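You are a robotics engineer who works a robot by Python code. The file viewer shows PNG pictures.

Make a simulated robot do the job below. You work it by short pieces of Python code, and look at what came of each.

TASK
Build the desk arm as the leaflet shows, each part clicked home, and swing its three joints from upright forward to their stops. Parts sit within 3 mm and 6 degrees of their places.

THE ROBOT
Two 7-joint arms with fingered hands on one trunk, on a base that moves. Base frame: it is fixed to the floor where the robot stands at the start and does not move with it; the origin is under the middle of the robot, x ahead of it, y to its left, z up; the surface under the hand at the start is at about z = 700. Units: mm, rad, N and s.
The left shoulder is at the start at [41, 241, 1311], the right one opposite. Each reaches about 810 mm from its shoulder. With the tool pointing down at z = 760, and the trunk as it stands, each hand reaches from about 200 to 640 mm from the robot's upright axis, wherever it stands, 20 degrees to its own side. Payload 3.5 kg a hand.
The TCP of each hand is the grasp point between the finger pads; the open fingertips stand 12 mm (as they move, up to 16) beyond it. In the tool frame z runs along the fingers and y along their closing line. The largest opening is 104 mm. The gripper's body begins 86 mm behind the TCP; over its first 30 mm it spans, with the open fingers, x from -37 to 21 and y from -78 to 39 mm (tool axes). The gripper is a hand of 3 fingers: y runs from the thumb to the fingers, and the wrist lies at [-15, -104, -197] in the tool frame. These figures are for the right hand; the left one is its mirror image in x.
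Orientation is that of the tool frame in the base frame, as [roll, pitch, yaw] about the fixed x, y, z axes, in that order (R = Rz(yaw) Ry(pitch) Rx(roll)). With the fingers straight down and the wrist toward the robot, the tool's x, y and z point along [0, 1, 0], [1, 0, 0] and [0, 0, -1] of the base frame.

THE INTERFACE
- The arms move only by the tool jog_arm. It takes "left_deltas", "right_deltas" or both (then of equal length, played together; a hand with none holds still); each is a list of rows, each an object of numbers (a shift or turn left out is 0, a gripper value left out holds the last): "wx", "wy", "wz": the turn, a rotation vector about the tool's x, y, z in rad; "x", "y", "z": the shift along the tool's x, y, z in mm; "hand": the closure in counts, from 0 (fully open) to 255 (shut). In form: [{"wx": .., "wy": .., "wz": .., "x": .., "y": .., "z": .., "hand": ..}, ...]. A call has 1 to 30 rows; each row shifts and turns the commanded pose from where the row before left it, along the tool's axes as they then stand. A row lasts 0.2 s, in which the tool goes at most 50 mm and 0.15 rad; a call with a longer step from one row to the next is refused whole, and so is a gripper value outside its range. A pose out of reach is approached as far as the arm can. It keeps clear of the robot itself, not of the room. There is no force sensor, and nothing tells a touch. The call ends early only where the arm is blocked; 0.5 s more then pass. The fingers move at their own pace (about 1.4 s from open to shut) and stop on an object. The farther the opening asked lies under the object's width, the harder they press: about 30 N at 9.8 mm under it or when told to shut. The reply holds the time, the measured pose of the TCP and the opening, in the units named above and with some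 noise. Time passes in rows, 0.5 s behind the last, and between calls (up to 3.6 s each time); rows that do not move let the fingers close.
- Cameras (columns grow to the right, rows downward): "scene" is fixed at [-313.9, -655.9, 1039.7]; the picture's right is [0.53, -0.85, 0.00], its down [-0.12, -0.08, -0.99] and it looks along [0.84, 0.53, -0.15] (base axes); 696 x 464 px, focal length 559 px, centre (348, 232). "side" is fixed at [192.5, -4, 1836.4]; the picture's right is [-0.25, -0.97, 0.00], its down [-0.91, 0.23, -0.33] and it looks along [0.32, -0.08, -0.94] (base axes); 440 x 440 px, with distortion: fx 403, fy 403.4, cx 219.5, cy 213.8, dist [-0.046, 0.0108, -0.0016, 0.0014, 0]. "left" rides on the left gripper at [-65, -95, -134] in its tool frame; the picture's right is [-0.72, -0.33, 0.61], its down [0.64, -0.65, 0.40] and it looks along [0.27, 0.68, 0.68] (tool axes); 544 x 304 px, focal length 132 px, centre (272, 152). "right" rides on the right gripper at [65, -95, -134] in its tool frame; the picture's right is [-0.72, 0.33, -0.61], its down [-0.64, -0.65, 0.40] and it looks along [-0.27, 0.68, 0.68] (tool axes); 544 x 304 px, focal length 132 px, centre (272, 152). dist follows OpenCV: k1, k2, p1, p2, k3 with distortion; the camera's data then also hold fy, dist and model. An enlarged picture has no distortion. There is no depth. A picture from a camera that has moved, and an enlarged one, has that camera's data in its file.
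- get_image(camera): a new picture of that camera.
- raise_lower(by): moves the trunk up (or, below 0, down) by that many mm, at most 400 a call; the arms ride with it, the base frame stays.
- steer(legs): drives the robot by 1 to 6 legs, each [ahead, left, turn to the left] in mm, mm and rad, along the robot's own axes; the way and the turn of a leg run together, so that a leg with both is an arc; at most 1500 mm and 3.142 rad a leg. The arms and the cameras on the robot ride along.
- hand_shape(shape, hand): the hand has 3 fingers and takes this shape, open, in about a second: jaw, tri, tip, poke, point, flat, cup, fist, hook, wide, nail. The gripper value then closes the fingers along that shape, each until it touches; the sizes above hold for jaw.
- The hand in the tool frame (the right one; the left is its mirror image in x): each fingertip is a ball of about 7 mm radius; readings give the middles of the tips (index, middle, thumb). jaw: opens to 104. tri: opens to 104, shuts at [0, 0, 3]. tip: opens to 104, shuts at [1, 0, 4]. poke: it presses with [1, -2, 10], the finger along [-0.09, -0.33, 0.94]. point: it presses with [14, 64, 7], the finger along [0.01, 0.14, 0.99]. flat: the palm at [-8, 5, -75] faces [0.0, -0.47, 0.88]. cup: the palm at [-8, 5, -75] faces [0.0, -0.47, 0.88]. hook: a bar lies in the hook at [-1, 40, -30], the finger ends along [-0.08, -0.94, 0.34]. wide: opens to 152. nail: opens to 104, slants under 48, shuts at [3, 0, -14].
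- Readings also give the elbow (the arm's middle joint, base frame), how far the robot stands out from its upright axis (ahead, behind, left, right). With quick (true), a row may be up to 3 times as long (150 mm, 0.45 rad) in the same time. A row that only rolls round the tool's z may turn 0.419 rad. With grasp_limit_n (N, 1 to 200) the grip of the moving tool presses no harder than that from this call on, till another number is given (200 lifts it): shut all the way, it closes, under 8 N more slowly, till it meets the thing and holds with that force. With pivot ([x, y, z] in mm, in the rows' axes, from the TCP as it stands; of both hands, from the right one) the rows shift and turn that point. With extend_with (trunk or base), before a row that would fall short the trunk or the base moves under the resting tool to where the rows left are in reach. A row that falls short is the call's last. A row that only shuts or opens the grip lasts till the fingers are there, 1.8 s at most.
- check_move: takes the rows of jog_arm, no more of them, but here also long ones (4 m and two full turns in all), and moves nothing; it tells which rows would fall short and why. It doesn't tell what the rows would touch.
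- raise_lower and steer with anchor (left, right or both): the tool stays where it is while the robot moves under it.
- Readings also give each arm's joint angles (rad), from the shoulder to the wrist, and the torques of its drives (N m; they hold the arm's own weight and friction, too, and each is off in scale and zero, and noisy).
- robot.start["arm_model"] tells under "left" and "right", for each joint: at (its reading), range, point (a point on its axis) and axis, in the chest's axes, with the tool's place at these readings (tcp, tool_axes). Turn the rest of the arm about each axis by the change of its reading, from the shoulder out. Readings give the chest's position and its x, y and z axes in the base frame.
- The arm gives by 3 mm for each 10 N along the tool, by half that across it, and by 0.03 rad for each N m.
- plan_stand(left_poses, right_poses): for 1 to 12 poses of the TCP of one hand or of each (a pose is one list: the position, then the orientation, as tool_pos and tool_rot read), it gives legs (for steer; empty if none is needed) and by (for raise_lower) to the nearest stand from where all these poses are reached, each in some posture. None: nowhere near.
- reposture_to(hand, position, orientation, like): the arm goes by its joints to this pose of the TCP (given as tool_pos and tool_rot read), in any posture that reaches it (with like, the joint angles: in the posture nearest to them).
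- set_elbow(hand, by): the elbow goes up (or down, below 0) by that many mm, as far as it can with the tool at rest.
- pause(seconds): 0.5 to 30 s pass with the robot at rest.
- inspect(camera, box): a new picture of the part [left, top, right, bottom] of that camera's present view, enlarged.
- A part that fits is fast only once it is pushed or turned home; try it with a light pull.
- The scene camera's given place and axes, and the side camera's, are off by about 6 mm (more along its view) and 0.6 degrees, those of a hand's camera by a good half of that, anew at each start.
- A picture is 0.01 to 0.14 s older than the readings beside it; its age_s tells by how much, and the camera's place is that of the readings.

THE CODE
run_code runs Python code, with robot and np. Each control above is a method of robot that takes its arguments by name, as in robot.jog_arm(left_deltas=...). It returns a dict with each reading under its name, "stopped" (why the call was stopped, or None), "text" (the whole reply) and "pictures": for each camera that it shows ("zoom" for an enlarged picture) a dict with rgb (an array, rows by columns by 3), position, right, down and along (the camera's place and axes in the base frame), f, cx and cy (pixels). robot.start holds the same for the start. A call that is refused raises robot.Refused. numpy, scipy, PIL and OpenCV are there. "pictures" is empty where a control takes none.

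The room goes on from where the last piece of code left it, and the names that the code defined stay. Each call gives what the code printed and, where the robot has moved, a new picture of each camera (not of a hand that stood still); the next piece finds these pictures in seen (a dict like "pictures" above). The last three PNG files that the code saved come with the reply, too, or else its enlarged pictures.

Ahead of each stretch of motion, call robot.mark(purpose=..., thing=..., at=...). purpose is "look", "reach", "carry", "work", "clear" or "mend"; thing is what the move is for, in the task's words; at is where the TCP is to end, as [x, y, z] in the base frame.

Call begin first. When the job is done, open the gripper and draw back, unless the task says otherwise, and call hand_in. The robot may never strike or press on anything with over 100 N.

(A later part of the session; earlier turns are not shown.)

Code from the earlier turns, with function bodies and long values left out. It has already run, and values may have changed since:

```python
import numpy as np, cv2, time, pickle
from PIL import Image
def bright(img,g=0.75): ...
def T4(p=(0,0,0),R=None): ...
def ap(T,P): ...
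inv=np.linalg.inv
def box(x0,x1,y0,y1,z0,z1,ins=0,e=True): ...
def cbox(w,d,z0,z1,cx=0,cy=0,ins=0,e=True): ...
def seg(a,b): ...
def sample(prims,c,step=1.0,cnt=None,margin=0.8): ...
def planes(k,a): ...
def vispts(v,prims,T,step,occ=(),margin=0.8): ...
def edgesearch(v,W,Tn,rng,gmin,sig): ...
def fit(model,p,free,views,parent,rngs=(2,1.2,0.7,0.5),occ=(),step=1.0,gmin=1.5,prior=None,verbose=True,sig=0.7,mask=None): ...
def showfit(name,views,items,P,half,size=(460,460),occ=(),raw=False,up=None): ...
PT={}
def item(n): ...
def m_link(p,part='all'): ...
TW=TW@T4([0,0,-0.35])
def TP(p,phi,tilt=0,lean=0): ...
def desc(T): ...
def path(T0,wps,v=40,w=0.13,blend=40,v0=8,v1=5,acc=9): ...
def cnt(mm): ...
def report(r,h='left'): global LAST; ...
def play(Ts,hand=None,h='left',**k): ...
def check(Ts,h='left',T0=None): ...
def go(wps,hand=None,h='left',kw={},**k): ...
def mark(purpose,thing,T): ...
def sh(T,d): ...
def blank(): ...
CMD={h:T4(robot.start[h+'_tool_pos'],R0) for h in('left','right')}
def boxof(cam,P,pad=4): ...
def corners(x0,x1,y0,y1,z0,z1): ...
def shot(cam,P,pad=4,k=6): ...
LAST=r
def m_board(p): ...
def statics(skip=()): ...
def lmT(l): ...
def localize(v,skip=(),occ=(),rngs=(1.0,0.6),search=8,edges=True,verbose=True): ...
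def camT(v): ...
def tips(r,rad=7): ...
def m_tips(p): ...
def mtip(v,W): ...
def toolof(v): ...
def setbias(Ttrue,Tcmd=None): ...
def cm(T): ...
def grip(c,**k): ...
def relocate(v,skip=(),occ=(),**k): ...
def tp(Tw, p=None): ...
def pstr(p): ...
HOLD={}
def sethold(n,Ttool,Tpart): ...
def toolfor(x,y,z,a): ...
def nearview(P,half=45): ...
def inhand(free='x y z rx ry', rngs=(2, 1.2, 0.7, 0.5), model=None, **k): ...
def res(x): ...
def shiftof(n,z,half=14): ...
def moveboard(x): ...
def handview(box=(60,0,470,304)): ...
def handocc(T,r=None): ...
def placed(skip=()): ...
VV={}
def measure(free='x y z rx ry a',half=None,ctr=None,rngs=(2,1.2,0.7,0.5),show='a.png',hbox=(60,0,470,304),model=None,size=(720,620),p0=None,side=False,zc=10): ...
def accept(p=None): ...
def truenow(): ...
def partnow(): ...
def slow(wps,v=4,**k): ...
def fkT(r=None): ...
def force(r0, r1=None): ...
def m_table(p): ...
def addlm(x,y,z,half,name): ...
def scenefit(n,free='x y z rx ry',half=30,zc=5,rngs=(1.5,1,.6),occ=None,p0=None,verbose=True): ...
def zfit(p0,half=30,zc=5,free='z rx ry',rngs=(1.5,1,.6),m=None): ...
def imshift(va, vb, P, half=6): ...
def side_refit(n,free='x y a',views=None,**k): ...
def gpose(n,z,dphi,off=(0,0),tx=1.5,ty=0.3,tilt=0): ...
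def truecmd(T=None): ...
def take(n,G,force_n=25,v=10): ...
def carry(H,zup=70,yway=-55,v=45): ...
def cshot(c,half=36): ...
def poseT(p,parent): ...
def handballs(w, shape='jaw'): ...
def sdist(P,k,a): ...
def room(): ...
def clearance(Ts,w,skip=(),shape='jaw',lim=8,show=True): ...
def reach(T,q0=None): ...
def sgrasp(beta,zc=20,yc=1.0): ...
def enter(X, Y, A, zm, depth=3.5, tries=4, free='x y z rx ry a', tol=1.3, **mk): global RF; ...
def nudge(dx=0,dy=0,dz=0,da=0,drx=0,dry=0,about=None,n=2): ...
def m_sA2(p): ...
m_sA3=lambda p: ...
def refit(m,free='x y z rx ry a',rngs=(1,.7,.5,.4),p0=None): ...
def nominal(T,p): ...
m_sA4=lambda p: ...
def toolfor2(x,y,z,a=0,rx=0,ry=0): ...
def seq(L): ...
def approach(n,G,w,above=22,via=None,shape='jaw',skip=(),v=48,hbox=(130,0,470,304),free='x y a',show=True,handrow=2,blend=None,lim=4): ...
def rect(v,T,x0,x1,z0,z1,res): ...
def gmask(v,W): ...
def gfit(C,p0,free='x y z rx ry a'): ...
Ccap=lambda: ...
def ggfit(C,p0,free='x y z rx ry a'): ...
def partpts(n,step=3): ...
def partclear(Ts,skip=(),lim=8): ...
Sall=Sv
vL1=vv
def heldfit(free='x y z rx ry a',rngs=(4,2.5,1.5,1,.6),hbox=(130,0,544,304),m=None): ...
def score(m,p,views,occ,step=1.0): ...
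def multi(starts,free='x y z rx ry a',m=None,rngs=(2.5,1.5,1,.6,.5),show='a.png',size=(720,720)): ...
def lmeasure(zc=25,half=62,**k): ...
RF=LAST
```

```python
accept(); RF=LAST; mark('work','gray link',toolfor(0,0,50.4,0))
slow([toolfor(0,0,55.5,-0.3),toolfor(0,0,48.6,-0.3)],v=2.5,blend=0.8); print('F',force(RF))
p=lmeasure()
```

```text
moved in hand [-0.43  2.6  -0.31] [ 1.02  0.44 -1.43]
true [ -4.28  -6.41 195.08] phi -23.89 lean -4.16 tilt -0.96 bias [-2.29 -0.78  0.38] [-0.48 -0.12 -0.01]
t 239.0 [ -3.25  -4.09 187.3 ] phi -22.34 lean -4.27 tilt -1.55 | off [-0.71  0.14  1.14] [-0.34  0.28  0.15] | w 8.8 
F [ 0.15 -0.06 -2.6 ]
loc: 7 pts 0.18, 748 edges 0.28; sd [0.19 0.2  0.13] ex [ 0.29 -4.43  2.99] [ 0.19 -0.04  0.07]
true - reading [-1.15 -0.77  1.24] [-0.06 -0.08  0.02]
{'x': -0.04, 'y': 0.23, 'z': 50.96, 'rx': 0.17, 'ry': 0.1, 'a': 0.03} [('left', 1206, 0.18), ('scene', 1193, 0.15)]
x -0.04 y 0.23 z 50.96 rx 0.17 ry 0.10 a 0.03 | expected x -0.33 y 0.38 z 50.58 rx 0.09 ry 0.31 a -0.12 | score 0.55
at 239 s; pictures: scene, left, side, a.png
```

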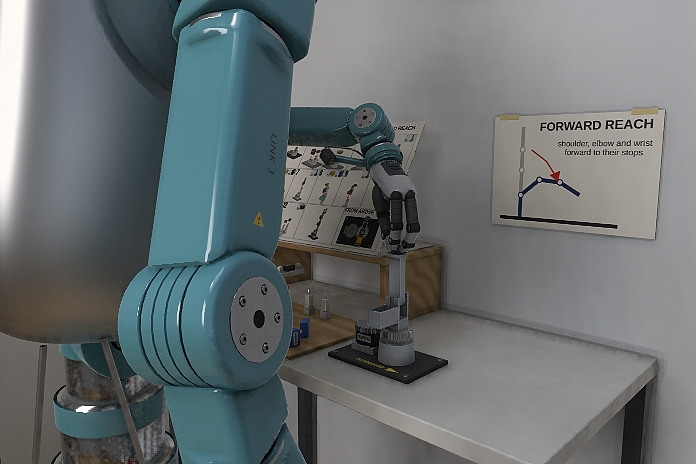

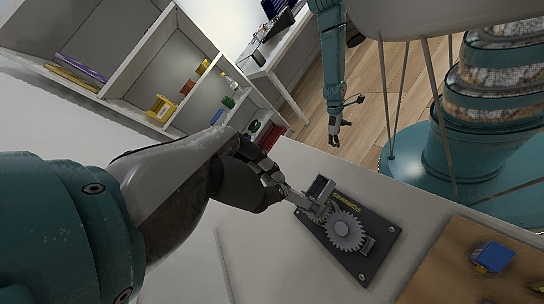

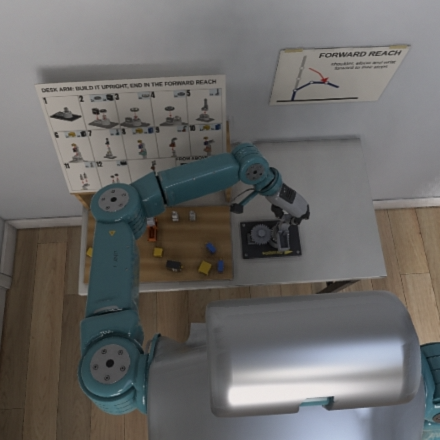

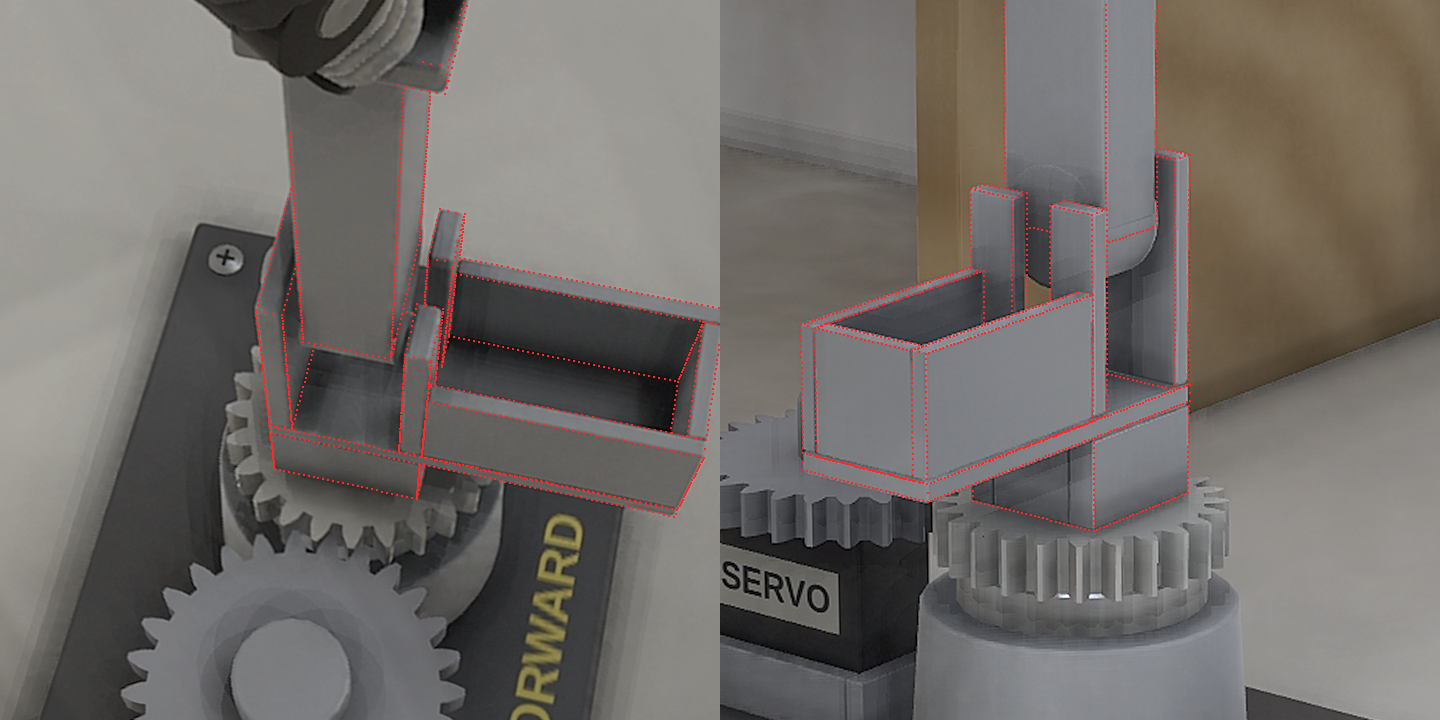

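```python
Ccap=lambda: cshot([0,-15,75],48)
Pa=ap(TW,[13,-13,62]); Pb=ap(TW,[13,-57,72]); Pc=ap(TW,[13,13,105])
C0=Ccap()
for z in (44.5,40.5):
    slow([toolfor(-(50-z)*0.1,-(50-z)*0.05,z,-0.3)],v=3); C=Ccap(); a=imshift(C0,C,Pa,6); print('F',force(RF),a,imshift(C0,C,Pb,6),imshift(C0,C,Pc,6))
p=lmeasure(p0=dict(x=0,y=0,z=50.4,rx=0,ry=0,a=0))
```

```text
t 239.6 [ -3.53  -3.73 187.1 ] phi -22.13 lean -4.44 tilt -1.21 | off [-0.43  0.78  5.04] [-0.09 -0.02  0.38] | w 8.5 
F [-0.24 -1.12 -8.55] (array([ 0.02, -0.02]), 1.0) (array([ 0.02, -0.02]), 0.99) (array([-0.01, -0.04]), 1.0)
t 240.3 [ -3.84  -3.69 186.8 ] phi -22.21 lean -4.33 tilt -0.92 | off [-0.34  1.02  8.74] [ 0.22 -0.02  0.32] | w 9.1 
F [ -0.5   -1.9  -13.85] (array([ 0.02, -0.02]), 1.0) (array([ 0.02, -0.03]), 0.99) (array([-0.01, -0.05]), 1.0)
loc: 7 pts 0.23, 751 edges 0.30; sd [0.19 0.2  0.13] ex [-0.66 -4.62  3.65] [ 0.19 -0.11  0.13]
true - reading [-1.22 -1.26  1.32] [-0.14 -0.02 -0.03]
{'x': 0.07, 'y': 0.06, 'z': 50.97, 'rx': 0.21, 'ry': 0.05, 'a': -0.25} [('left', 1168, 0.16), ('scene', 1180, 0.14)]
x 0.07 y 0.06 z 50.97 rx 0.21 ry 0.05 a -0.25 | expected x -0.45 y 1.45 z 50.23 rx 0.56 ry 0.08 a -0.01 | score 0.55
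at 240 s; pictures: scene, side, a.png
```

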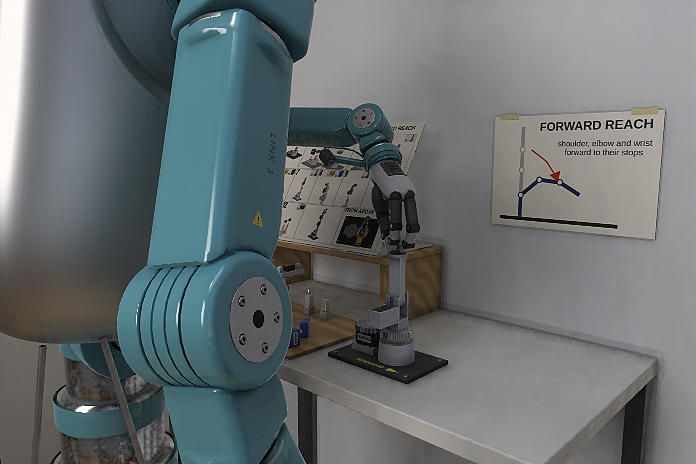

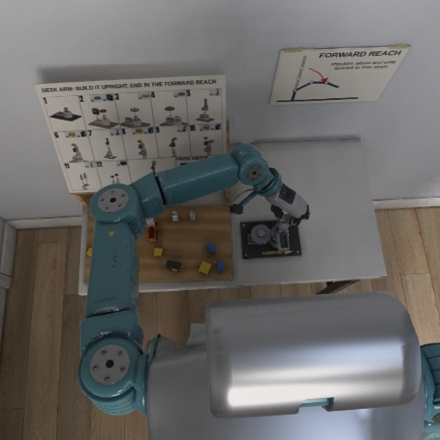

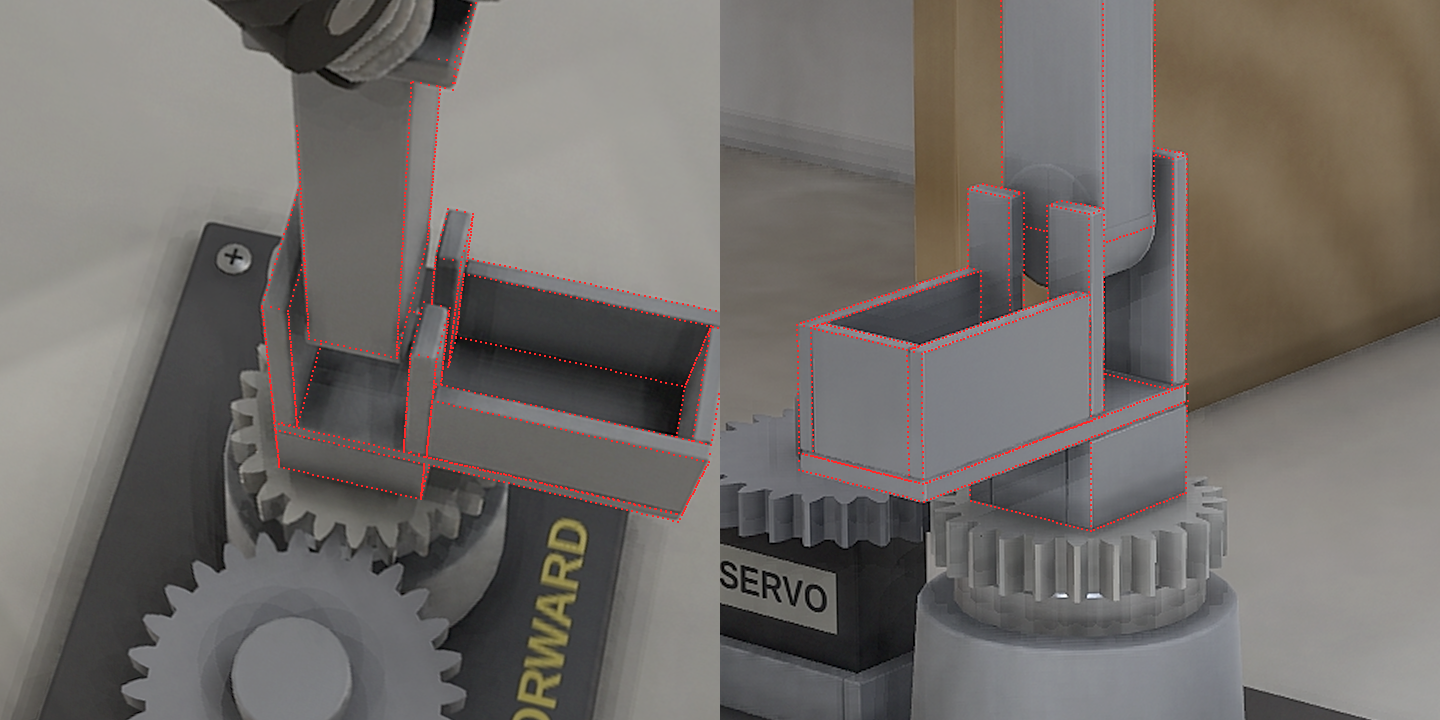

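```python
z=35; slow([toolfor(-(50-z)*0.1,-(50-z)*0.05,z,-0.3)],v=3); C=Ccap(); print('F',force(RF),imshift(C0,C,Pa,6),imshift(C0,C,Pb,6),imshift(C0,C,Pc,6)); C1=C
slow([toolfor(0,0,50,-0.3)],v=6); C=Ccap(); print('F',force(RF),imshift(C1,C,Pa,6))
for z in (52,53.7):
    play([cm(toolfor(0,0,z,-0.3))]); C=Ccap(); a=imshift(C1,C,Pa,6); print(z,'F',force(RF),a,imshift(C1,C,Pb,6))
    if a is None or a[0][1]>0.5: break
showfit('a.png',[C0,C],[],ap(TW,[0,-5,55]),26,(700,600))
```

```text
t 241.2 [ -4.91  -3.39 186.8 ] phi -22.23 lean -4.56 tilt -0.69 | off [-0.87  1.6  14.24] [ 0.35 -0.32  0.32] | w 9.6 
F [  5.98   0.62 -26.85] (array([ 0.01, -0.03]), 1.0) (array([ 0.02, -0.01]), 1.0) (array([ 0.05, -0.13]), 0.99)
t 242.6 [ -4.12  -3.84 187.4 ] phi -22.35 lean -4.44 tilt -1.38 | off [-1.57  0.39 -0.16] [-0.24  0.05  0.15] | w 9.2 
F [ 0.41  0.66 -0.72] (array([-0.,  0.]), 1.0)
t 243.0 [ -4.18  -4.06 187.9 ] phi -22.40 lean -4.44 tilt -1.44 | off [-1.63  0.17 -1.66] [-0.3   0.07  0.09] | w 7.9 
52 F [-2.48  0.03  3.42] (array([-0.01,  0.  ]), 1.0) (array([-0.01,  0.01]), 1.0)
t 243.7 [ -4.29  -3.47 187.9 ] phi -22.39 lean -4.33 tilt -1.61 | off [-1.74  0.76 -3.36] [-0.41  0.24  0.09] | w 6.0 
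53.7 F [-0.36  0.81  3.83] (array([-0.01,  0.01]), 1.0) (array([-0.01,  0.01]), 1.0)
at 244 s; pictures: scene, side, a.png
```

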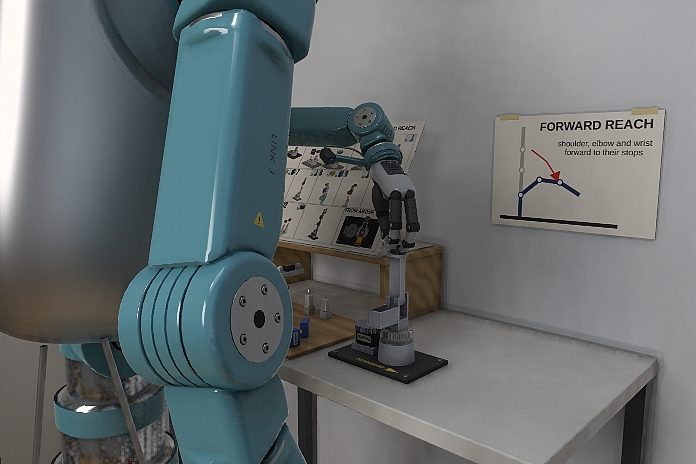

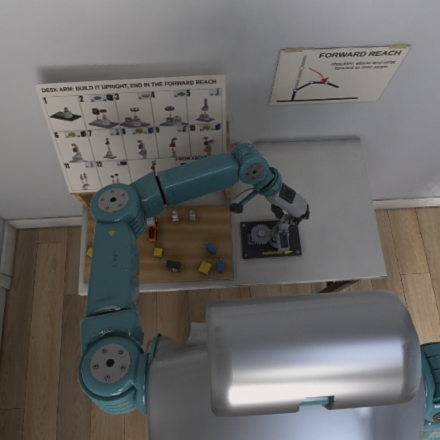

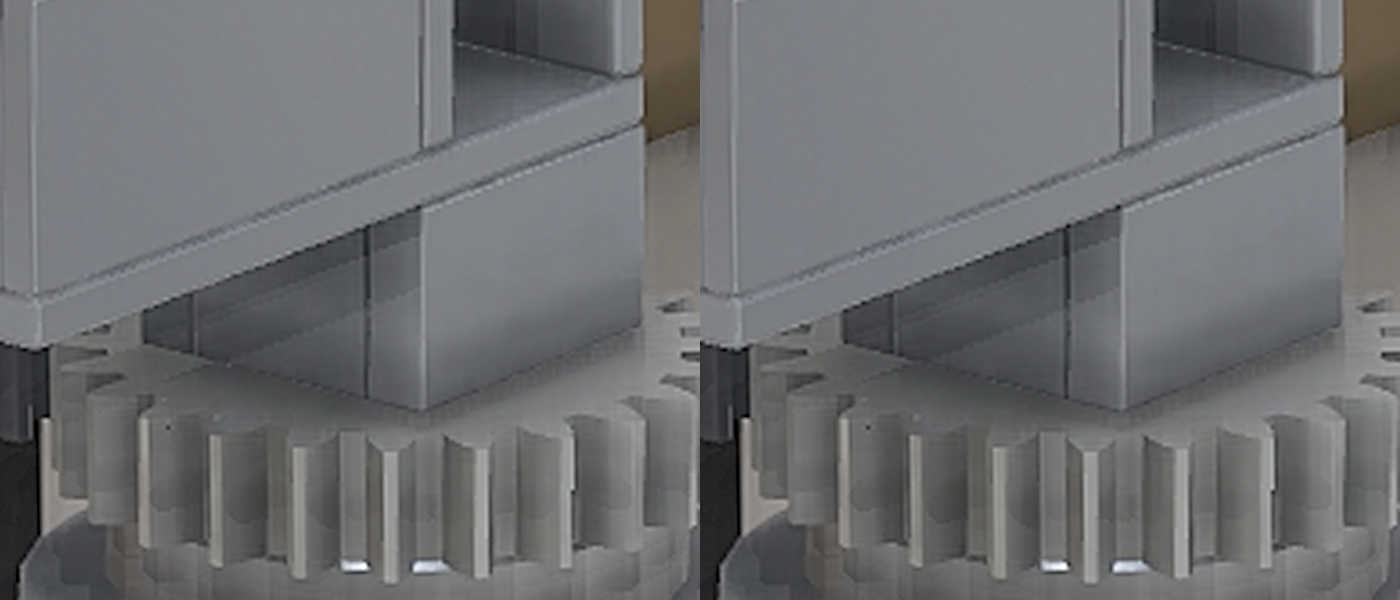

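```python
PT['L1'][1].update(x=0,y=0.05,z=50.97,a=0,rx=0,ry=0,placed=True)
print(PT['sB'][1])
for tilt in (0,12,20):
    G=gpose('sB',38,0,tx=2.3,ty=0.6,tilt=tilt); print(tilt,desc(G),reach(cm(G))); clearance(G,34,skip=['sB'],lim=25)
    Tp=TW@T4([0,-34.6,70.7])@inv(item('sB')[1])@G; print('  place',desc(Tp),reach(cm(Tp))); clearance([sh(Tp,[0,0,z]) for z in range(0,80,5)],16,skip=['sB'],lim=15); clearance([sh(Tp,[0,0,z]) for z in range(0,80,5)],30,skip=['sB'],lim=15)
showfit('a.png',[Sall,vL1],[item('sB')],ap(item('sB')[1],[0,0,20]),40,(600,600),raw=True)
```

```text
{'x': -300.72914791678227, 'y': -69.66858290734666, 'z': 0, 'a': -102.94785676554892, 'w': 18.908348269100433, 'd': 36.90395169057674, 'h': 40.03968510808844}
0 [-303.11  -69.74   38.  ] phi -102.95 lean 0.00 tilt 0.00 (0.47, array([ 1.22,  0.64, -1.76,  1.59,  1.64, -1.54, -2.31]))
clear {}
  place [  0.6 -36.9 108.7] phi 0.00 lean 0.00 tilt 0.00 (0.67, array([ 1.19,  0.27, -1.58,  1.67,  1.11, -0.84, -0.08]))
clear {'L1': (3.3, [14, 15, -100], 0)}
clear {'L1': (3.3, [14, 15, -100], 0)}
12 [-303.06  -69.75   37.52] phi -102.95 lean 0.00 tilt 12.00 (0.47, array([ 1.1 ,  0.73, -1.59,  1.58,  1.67, -1.53, -2.53]))
clear {'board': (23.5, [-6, 27, 10], 0)}
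  place [  0.6  -36.85 108.22] phi 0.00 lean -0.00 tilt 12.00 (0.69, array([ 1.14,  0.28, -1.59,  1.8 ,  0.74, -0.89,  0.08]))
clear {'L1': (3.4, [-6, 15, 4], 0)}
clear {'L1': (6.7, [-6, 22, 4], 0)}
20 [-302.97  -69.77   37.21] phi -102.95 lean 0.00 tilt 20.00 (0.31, array([ 1.02,  0.77, -1.47,  1.54,  1.71, -1.55, -2.69]))
clear {'board': (22.8, [-6, 27, 10], 0)}
  place [  0.6  -36.76 107.91] phi 0.00 lean -0.00 tilt 20.00 (0.65, array([ 1.07,  0.28, -1.59,  1.87,  0.51, -0.96,  0.12]))
clear {'L1': (2.5, [-6, 15, 4], 0)}
clear {'L1': (6.0, [-6, 22, 4], 0)}
at 244 s; pictures: a.png
```

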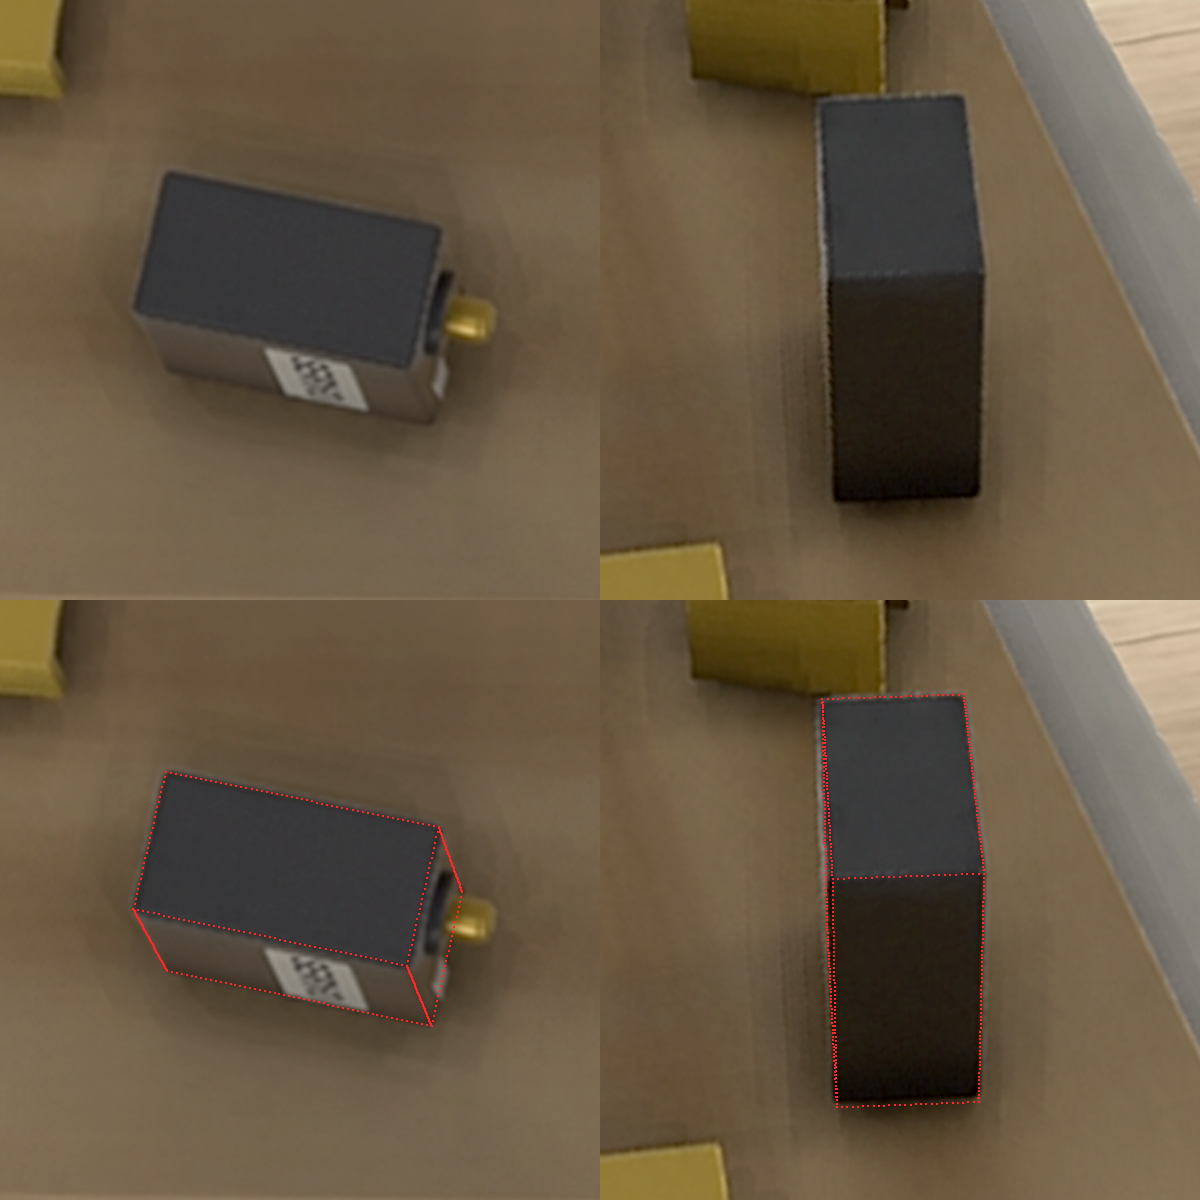

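```python
PT['sB'][1].update(w=19.4,d=37.3)
mark('clear','gray link',sh(truecmd(),[0,0,25]))
play([cm(toolfor(0,0,51,-0.3)),cm(toolfor(0,0,52,-0.3))],hand={0:cnt(34)},grasp_limit_n=30)
c=truecmd(); G=gpose('sB',38.5,0,tx=2.3,ty=0.6,tilt=8); mark('reach','black servo',G)
via=[sh(c,[0,0,36]),TP([-120,-40,205],-50,4),sh(G,[25,3,65])]
vv=approach('sB',G,34,above=22,via=via,skip=['L1'],handrow=2,blend=[20,70,35],free='x y a',show=False,hbox=(130,0,544,304))
Cs=cshot([0,-20,100],60)
showfit('a.png',[vv],[item('sB'),(tips(LAST),vv.true)],ap(item('sB')[1],[0,0,30]),50,(700,700),raw=False)
```

```text
t 244.5 [ -4.12  -3.84 188.2 ] phi -22.40 lean -4.39 tilt -1.44 | off [-1.57  0.39 -1.36] [-0.27  0.13  0.09] | w 11.1 
clear {}
t 249.0 [-306.18  -69.99   60.3 ] phi -103.06 lean 0.09 tilt 7.68 | off [-2.4  -1.72  0.72] [-0.32  0.18 -0.11] | w 34.0 
loc: 0 pts 0.00, 1167 edges 0.36; sd [0.06 0.06 0.03] ex [-1.66 -3.77  5.42] [0.1  0.03 0.18]
true - reading [-0.63 -1.35  0.88] [ 0.07 -0.01  0.1 ]
true [-306.81  -71.34   61.18] phi -102.96 lean 0.16 tilt 7.67 bias [-3.03 -3.07  1.6 ] [-0.26  0.17 -0.02]
sB {'x': -300.18, 'y': -69.95, 'a': -100.4} [('left', 328, 0.1)]
at 249 s; pictures: scene, left, side, a.png
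```

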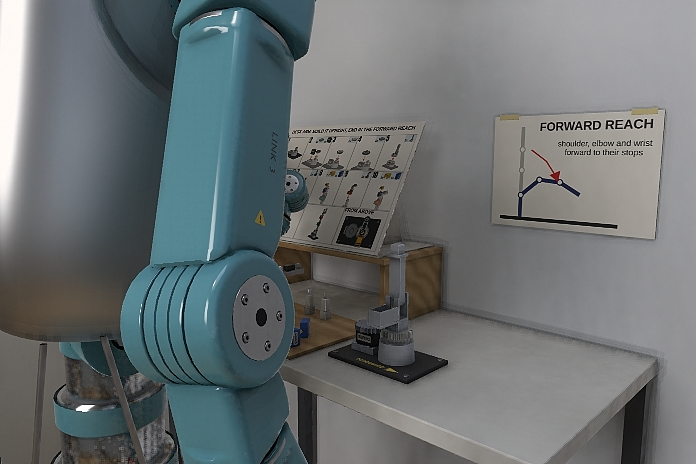

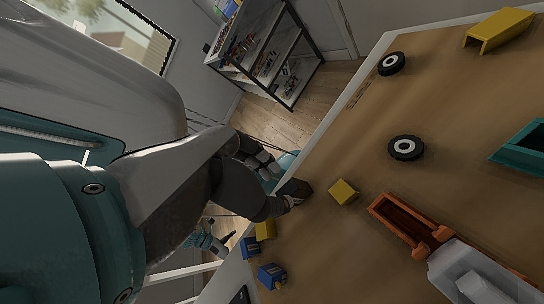

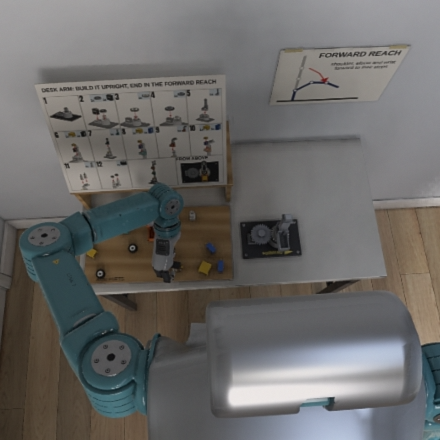

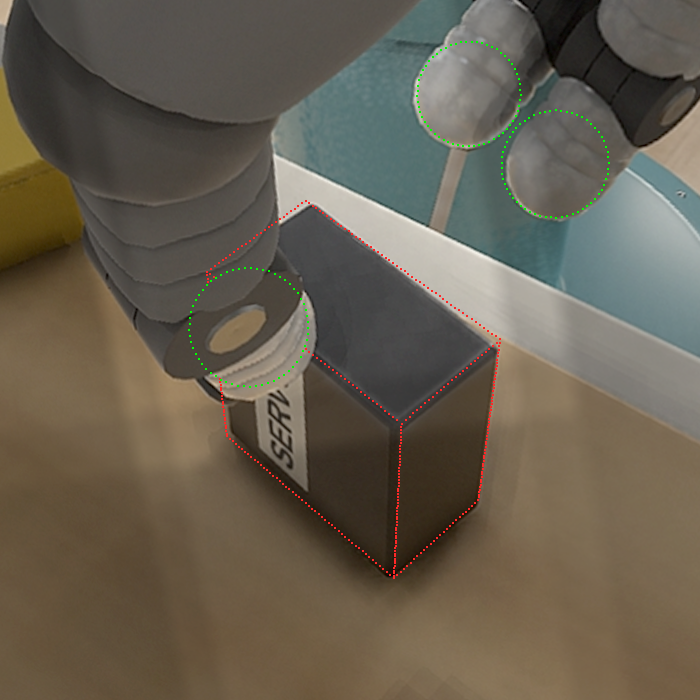

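```python
def m_sv(p):
    e=p['e']; w,d,h=p['w'],p['d'],p['h']
    L=[cbox(w-2*e,d-2*e,e,h-e)]
    for s in(-1,1):
        x=s*(w/2+0.05); c=[(x,p['l0'],p['z0']),(x,p['l1'],p['z0']),(x,p['l1'],p['z1']),(x,p['l0'],p['z1'])]
        L+=[seg(c[i],c[(i+1)%4]) for i in range(4)]
    return L
def facepic(v,T,x,y0,y1,z0,z1,res=0.08):
    Y,Z=np.meshgrid(np.arange(y0,y1,res),np.arange(z1,z0,-res)); P=ap(T,np.stack([0*Y+x,Y,Z],-1).reshape(-1,3)); uv=v.proj(P).reshape(Y.shape+(2,)).astype(np.float32)
    return bright(cv2.remap(v.img,uv[...,0],uv[...,1],cv2.INTER_CUBIC),0.7)
Ts_=item('sB')[1]
Image.fromarray(np.hstack([facepic(vv,Ts_,-10,-24,30,-4,44),facepic(Sall,Ts_,10,-24,30,-4,44)])).save('a.png')
```

```text
at 249 s; pictures: a.png
```

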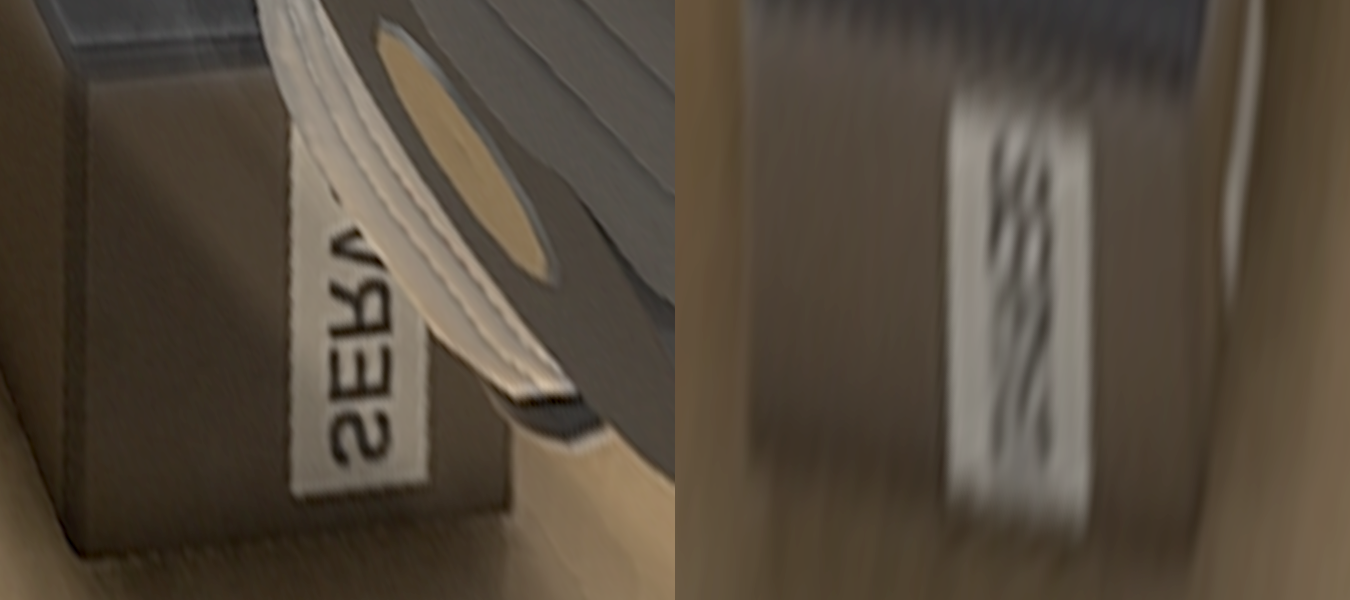

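```python
p=dict(PT['sB'][1],a=-102.8,x=-300.6,y=-69.7,w=20,d=38,h=40,e=0.45,l0=-1.2,l1=10.4,z0=5,z1=35)
p=fit(m_sv,p,'x y a',[vv,Sall],TW,occ=lambda v:[handocc(vv.true)] if v is vv else [],rngs=(1.2,.8,.5,.4),step=.6)
p2=fit(m_sv,p,'x y a e l0 l1 z0 z1 d',[vv,Sall,vL1],TW,occ=lambda v:[handocc(vv.true)] if v is vv else [],rngs=(.8,.5,.4),step=.6)
showfit('a.png',[vv,Sall],[(m_sv(p),poseT(p,TW))],ap(poseT(p,TW),[0,0,20]),34,(700,700),raw=False)
```

```text
{'x': -300.68, 'y': -69.59, 'a': -103.27} [('left', 342, 0.08), ('side', 564, 0.25)]
{'x': -300.4, 'y': -69.86, 'a': -103.83, 'e': 0.25, 'l0': -1.34, 'l1': 10.42, 'z0': 4.57, 'z1': 36.86, 'd': 37.73} [('left', 400, 0.13), ('side', 582, 0.19), ('left', 640, 0.18)]
at 249 s; pictures: a.png
```

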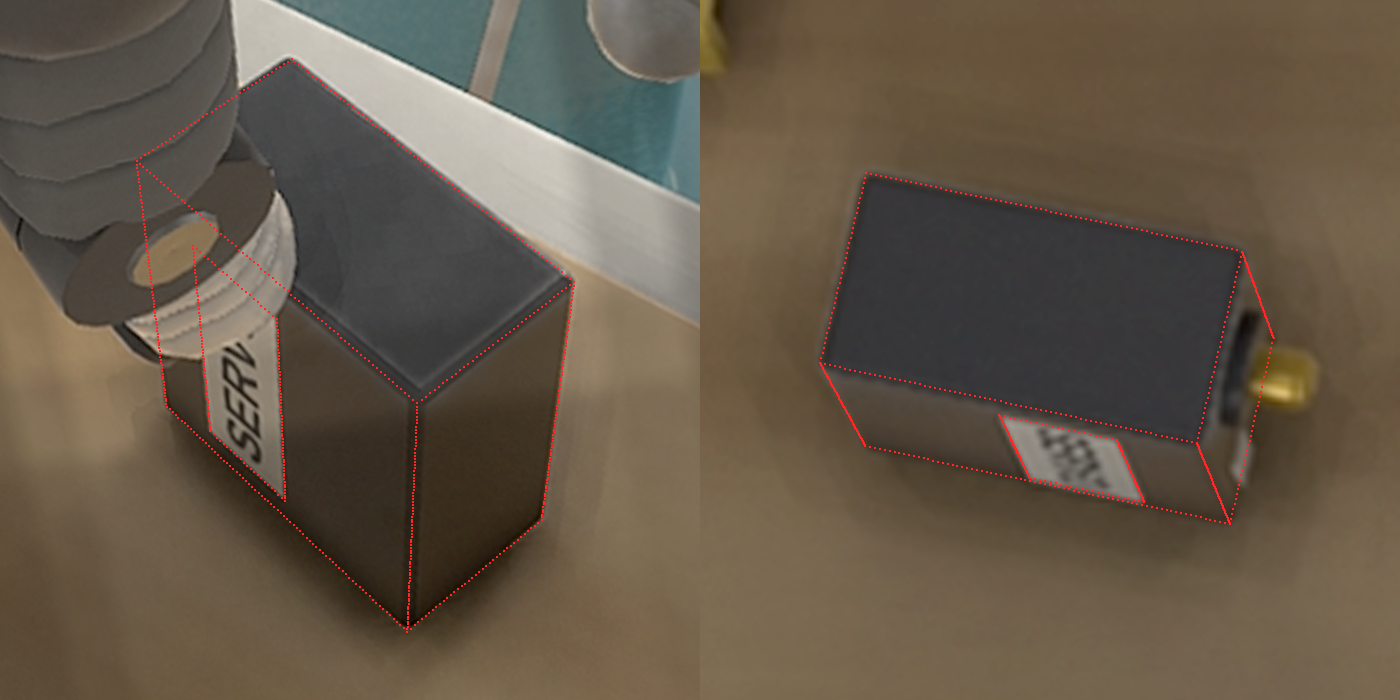

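```python
_planes0=globals().get('_planes0',planes)
def planes(k,a): return a if k=='cvx' else _planes0(k,a)
def chbox(x0,x1,y0,y1,z0,z1,c):
    lo=np.array([x0,y0,z0.__float__()]); hi=np.array([x1,y1,z1.__float__()]); m=(lo+hi)/2; h=(hi-lo)/2; N=[];D=[];L=[]; E=np.eye(3)
    for i in range(3):
        j,k=(i+1)%3,(i+2)%3
        for s in(-1,1):
            N.append(s*E[i]); D.append(s*m[i]+h[i])
            q=[m+s*h[i]*E[i]+a*(h[j]-c)*E[j]+b*(h[k]-c)*E[k] for a,b in((-1,-1),(1,-1),(1,1),(-1,1))]; L+=[seg(q[t],q[(t+1)%4]) for t in range(4)]
            for t in(-1,1): n=(s*E[i]+t*E[j])/2**.5; N.append(n); D.append(n@m+(h[i]+h[j]-c)/2**.5)
    return L+[('cvx',(np.array(N),np.array(D)),False),box(x0+c*.6,x1-c*.6,y0+c*.6,y1-c*.6,z0+c*.6,z1-c*.6,e=False)]
def m_sv(p):
    w,d,h=p['w'],p['d'],p['h']; L=chbox(-w/2,w/2,-d/2,d/2,0.,h,p['c'])
    for s in(-1,1):
        x=s*(w/2+0.05); c=[(x,p['l0'],p['z0']),(x,p['l1'],p['z0']),(x,p['l1'],p['z1']),(x,p['l0'],p['z1'])]
        L+=[seg(c[i],c[(i+1)%4]) for i in range(4)]
    return L
p=dict(p,c=0.9); oc=lambda v:[handocc(vv.true)] if v is vv else []
p2=fit(m_sv,p,'x y a c',[vv,Sall],TW,occ=oc,rngs=(.6,.4,.3),step=.6)
p3=fit(m_sv,p2,'x y a c w d h l0 l1 z0',[vv,Sall],TW,occ=oc,rngs=(.4,.3),step=.6)
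PT['sB']=[m_sv,p2]
def partpts(n,step=3):
    pr=PT[n][0](PT[n][1]); return sample([(u[0],u[1],True) for u in pr if u[0] in('box','cyl')],np.array([300,300,500.]),step,margin=0)[0]
showfit('b.png',[vv],[item('sB')],ap(poseT(p,TW),[0,0,20]),30,(800,800),raw=False)
G=gpose('sB',38.5,0,tx=2.3,ty=0.6,tilt=8)
r=take('sB',G,force_n=15)
v=handview((130,0,544,304)); T=relocate(v,skip=['sB'],occ=[item('sB')]); setbias(T)
p=fit(m_sv,PT['sB'][1],'x y a',[v],TW,occ=[handocc(T)],rngs=(1.5,1,.6,.4),step=.6); sethold('sB',T,poseT(p,TW))
showfit('a.png',[v],[(m_sv(p),poseT(p,TW)),(tips(LAST),T)],ap(poseT(p,TW),[0,0,25]),40,(700,700))
```

```text
{'x': -300.53, 'y': -69.81, 'a': -103.15, 'c': 0.88} [('left', 554, 0.08), ('side', 808, 0.2)]
{'x': -300.51, 'y': -69.81, 'a': -103.12, 'c': 0.87, 'w': 19.97, 'd': 38.01, 'h': 40.07, 'l0': -1.26, 'l1': 10.32, 'z0': 4.63} [('left', 556, 0.08), ('side', 807, 0.2)]
t 250.2 [-301.37  -66.94   36.7 ] phi -102.93 lean -0.20 tilt 8.02 | off [-1.51 -0.13  0.12] [-0.46  0.2   0.21] | w 34.0 
t 251.5 [-301.66  -67.     37.1 ] phi -102.93 lean -0.20 tilt 8.02 | off [-1.8  -0.19  0.52] [-0.46  0.2   0.21] | w 15.3 
[[-6.3, 15.0, 3.9], [11.5, 13.9, 4.3], [0.3, -17.5, 3.5]]
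in tool [-3.06 -0.6  38.13]
loc: 0 pts 0.00, 836 edges 0.37; sd [0.08 0.06 0.05] ex [-0.72 -3.35  4.23] [ 0.12 -0.1  -0.05]
true - reading [-0.38 -2.23  1.41] [-0.15  0.    0.01]
true [-302.04  -69.23   38.51] phi -102.92 lean -0.35 tilt 8.05 bias [-2.19 -2.42  1.93] [-0.61  0.2   0.22]
{'x': -300.1, 'y': -68.26, 'a': -101.67} [('left', 457, 0.07)]
in tool [-3.73 -1.61 38.36]
at 251 s; pictures: scene, left, side, b.png, a.png
```

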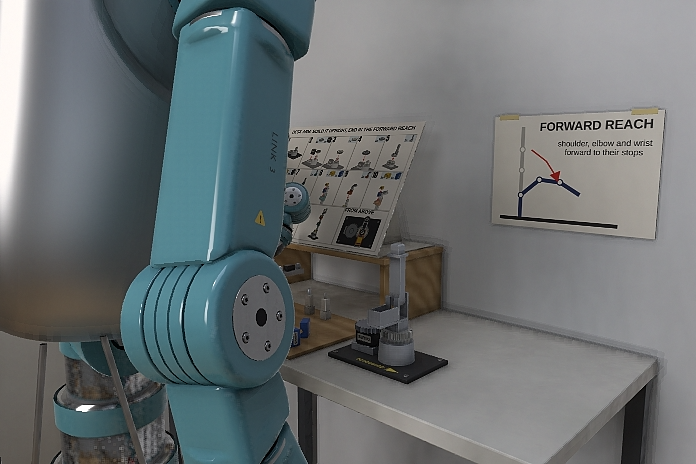

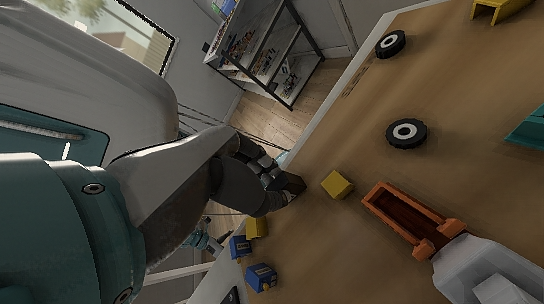

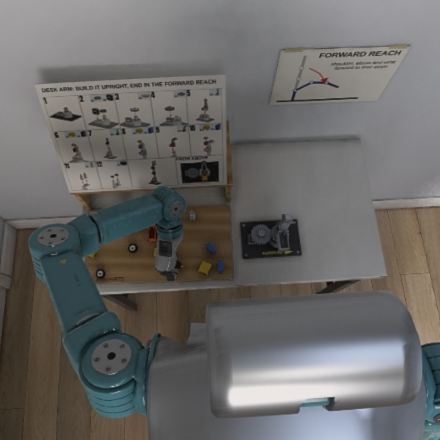

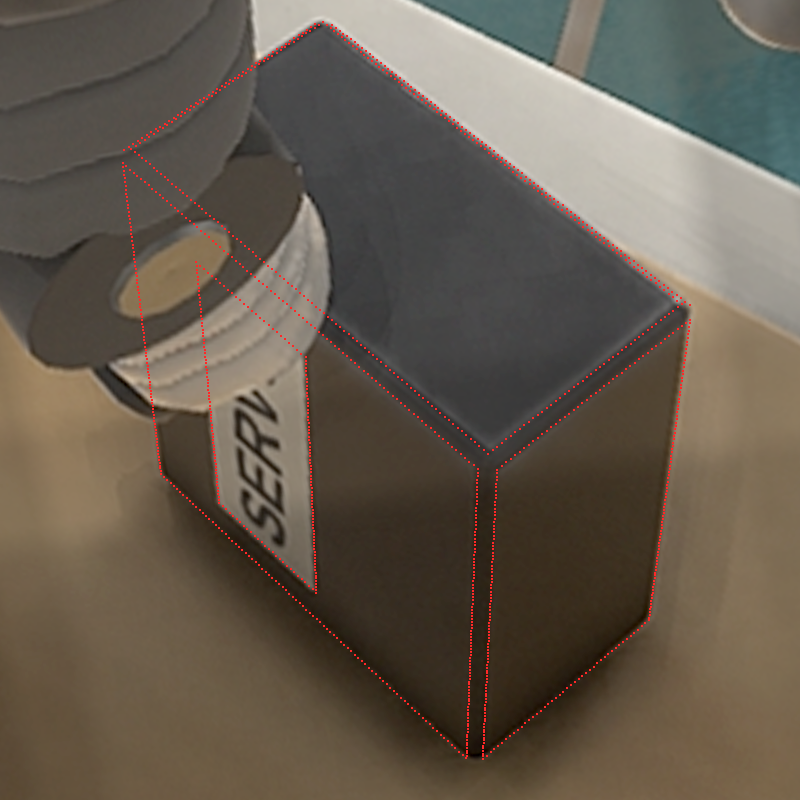

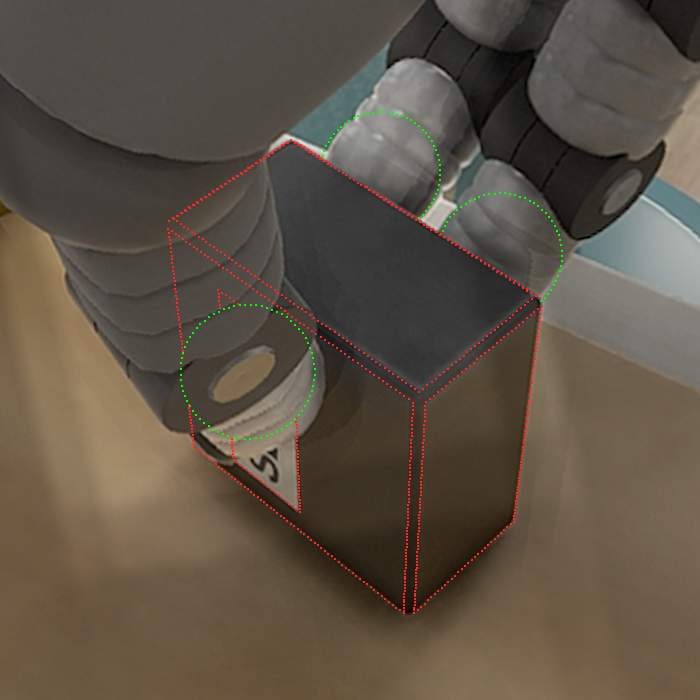

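```python
q=p; H=toolfor(0,-35.5,99,0); mark('carry','black servo',toolfor(0,-34.8,70.7,0))
W=[toolfor(q['x']+2,q['y'],62,q['a']),toolfor(-110,-62,116,-25),toolfor(-10,-44,114,0),H]
Ts=path(CMD['left'],[cm(T_) for T_ in W],blend=[30,60,10],v=42,v0=5,v1=3,acc=7); print(len(Ts))
TT=[truecmd(T_) for T_ in Ts]; cl=clearance(TT,16,skip=['sB']); c2=partclear(TT[1:],lim=12)
assert all(x[0]>3 for x in list(cl.values())+list(c2.values())) and check(Ts)
play(Ts)
def smeasure(zc=8,half=45,**k):
    p=measure('x y z rx ry a',zc=zc,half=half,hbox=(130,0,544,304),rngs=k.pop('rngs',(2,1.2,.7,.45,.35)),size=(720,720),**k)
    print(pstr(p),'| expected',pstr(tp(VV['T']@HOLD['T'])),'| score %.2f'%score(VV['m'],p,VV['vs'],[handocc(VV['T'])]+placed([HOLD['n']]))); return p
def both(name='a.png',extra=None,half=None,ctr=None,size=(720,720)):
    n=HOLD['n']; showfit(name,VV['vs'],[(VV['m'](VV['p']),poseT(VV['p'],TW))]+[item(k) for k in extra],ap(TW,VV['c'] if ctr is None else ctr),half or VV['half'],size,occ=[handocc(VV['T'])])
p=smeasure(); both(extra=['L1'])
```

```text
22
clear {}
part clear {'L1': (3.6, 20)}
t 256.4 [  1.89 -34.46 135.9 ] phi -1.42 lean -0.77 tilt 8.37 | off [-1.64  0.33  0.32] [-0.3  -0.23  0.04] | w 14.4 
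loc: 9 pts 0.28, 1003 edges 0.33; sd [0.15 0.12 0.09] ex [ 2.26 -3.42  3.  ] [ 0.1  -0.03  0.07]
true - reading [-1.69 -1.53  0.46] [ 0.09  0.07 -0.02]
{'x': -0.5, 'y': -34.92, 'z': 98.03, 'rx': -0.48, 'ry': 0.63, 'a': 1.48} [('left', 258, 0.08), ('scene', 385, 0.1)]
x -0.50 y -34.92 z 98.03 rx -0.48 ry 0.63 a 1.48 | expected x -0.90 y -34.01 z 97.85 rx 0.40 ry -0.36 a -0.19 | score 0.68
at 256 s; pictures: scene, left, side, a.png
```

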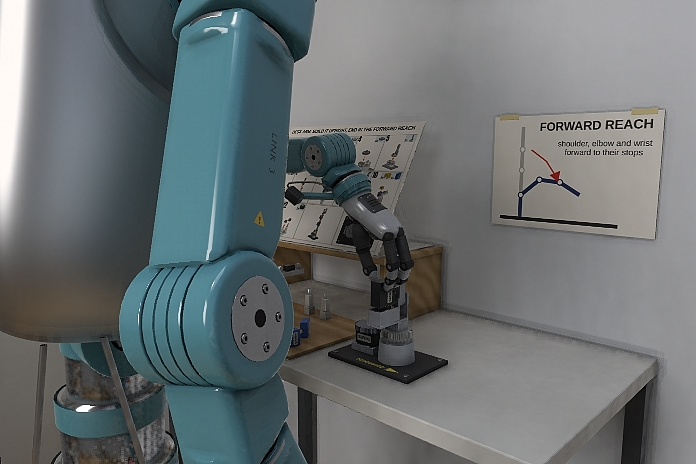

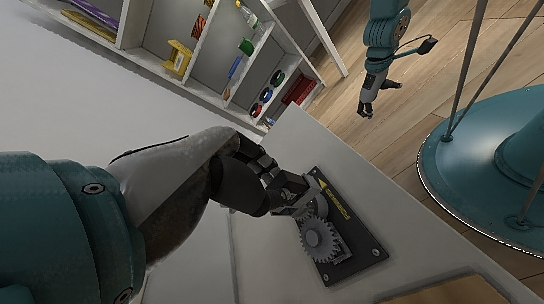

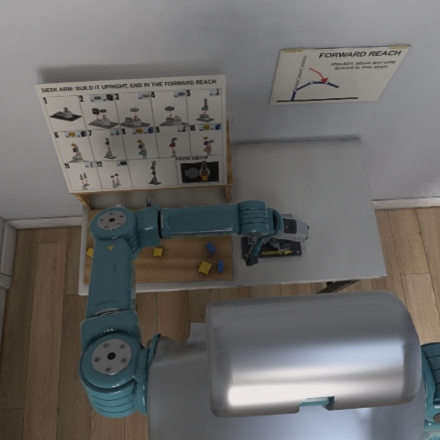

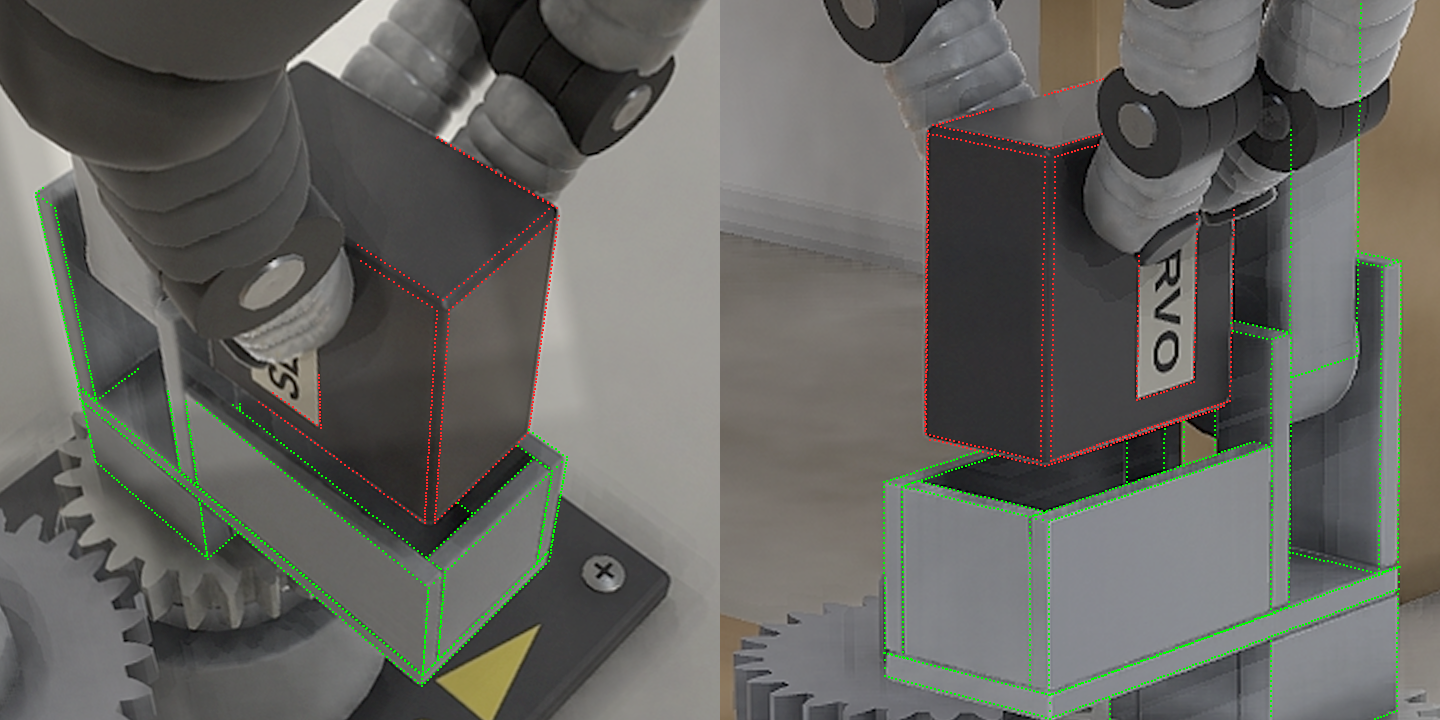

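```python
def pocket(n,yc):
    occ=[handocc(VV['T']),(VV['m'](VV['p']),poseT(VV['p'],TW))]+placed([n,HOLD['n']])
    m=lambda p:m_link(p,'low')
    q=fit(m,PT[n][1],'x y z a',VV['vs'],TW,occ=occ+[(m_link(PT[n][1],'up'),item(n)[1])],rngs=(.8,.5,.4),step=.8,verbose=False)
    c=ap(poseT(q,np.eye(4)),[0,yc,q['zp']]); print('pocket',c,'a %.2f'%q['a']); return c,q['a']
c,a=pocket('L1',-34.3); accept(); RF=LAST
slow([toolfor(c[0],c[1],c[2]+2.0,a)],v=2.5)
p=smeasure(); c,a=pocket('L1',-34.3); both(extra=['L1'])
```

```text
pocket [  0.   -34.21  92.76] a -0.02
moved in hand [ 0.4  -0.91  0.18] [-0.87  1.    1.68]
true [  0.2  -35.99 136.36] phi -1.44 lean -0.70 tilt 8.46 bias [-3.33 -1.19  0.78] [-0.21 -0.16  0.03]
t 257.2 [  0.95 -34.34 131.1 ] phi -2.79 lean -1.05 tilt 8.88 | off [-2.63  0.08 -1.21] [-0.27  0.11  0.18] | w 14.4 
loc: 9 pts 0.19, 962 edges 0.32; sd [0.15 0.13 0.09] ex [ 1.17 -4.75  1.42] [ 0.07 -0.15  0.19]
true - reading [-0.66 -1.72  1.44] [0.01 0.01 0.02]
{'x': 0.05, 'y': -34.23, 'z': 94.29, 'rx': 0.44, 'ry': -0.15, 'a': 0.87} [('left', 263, 0.07), ('scene', 385, 0.1)]
x 0.05 y -34.23 z 94.29 rx 0.44 ry -0.15 a 0.87 | expected x -0.14 y -34.68 z 94.21 rx -0.05 ry 0.28 a 0.17 | score 0.68
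pocket [  0.13 -34.28  92.81] a 0.14
at 257 s; pictures: scene, left, side, a.png
```

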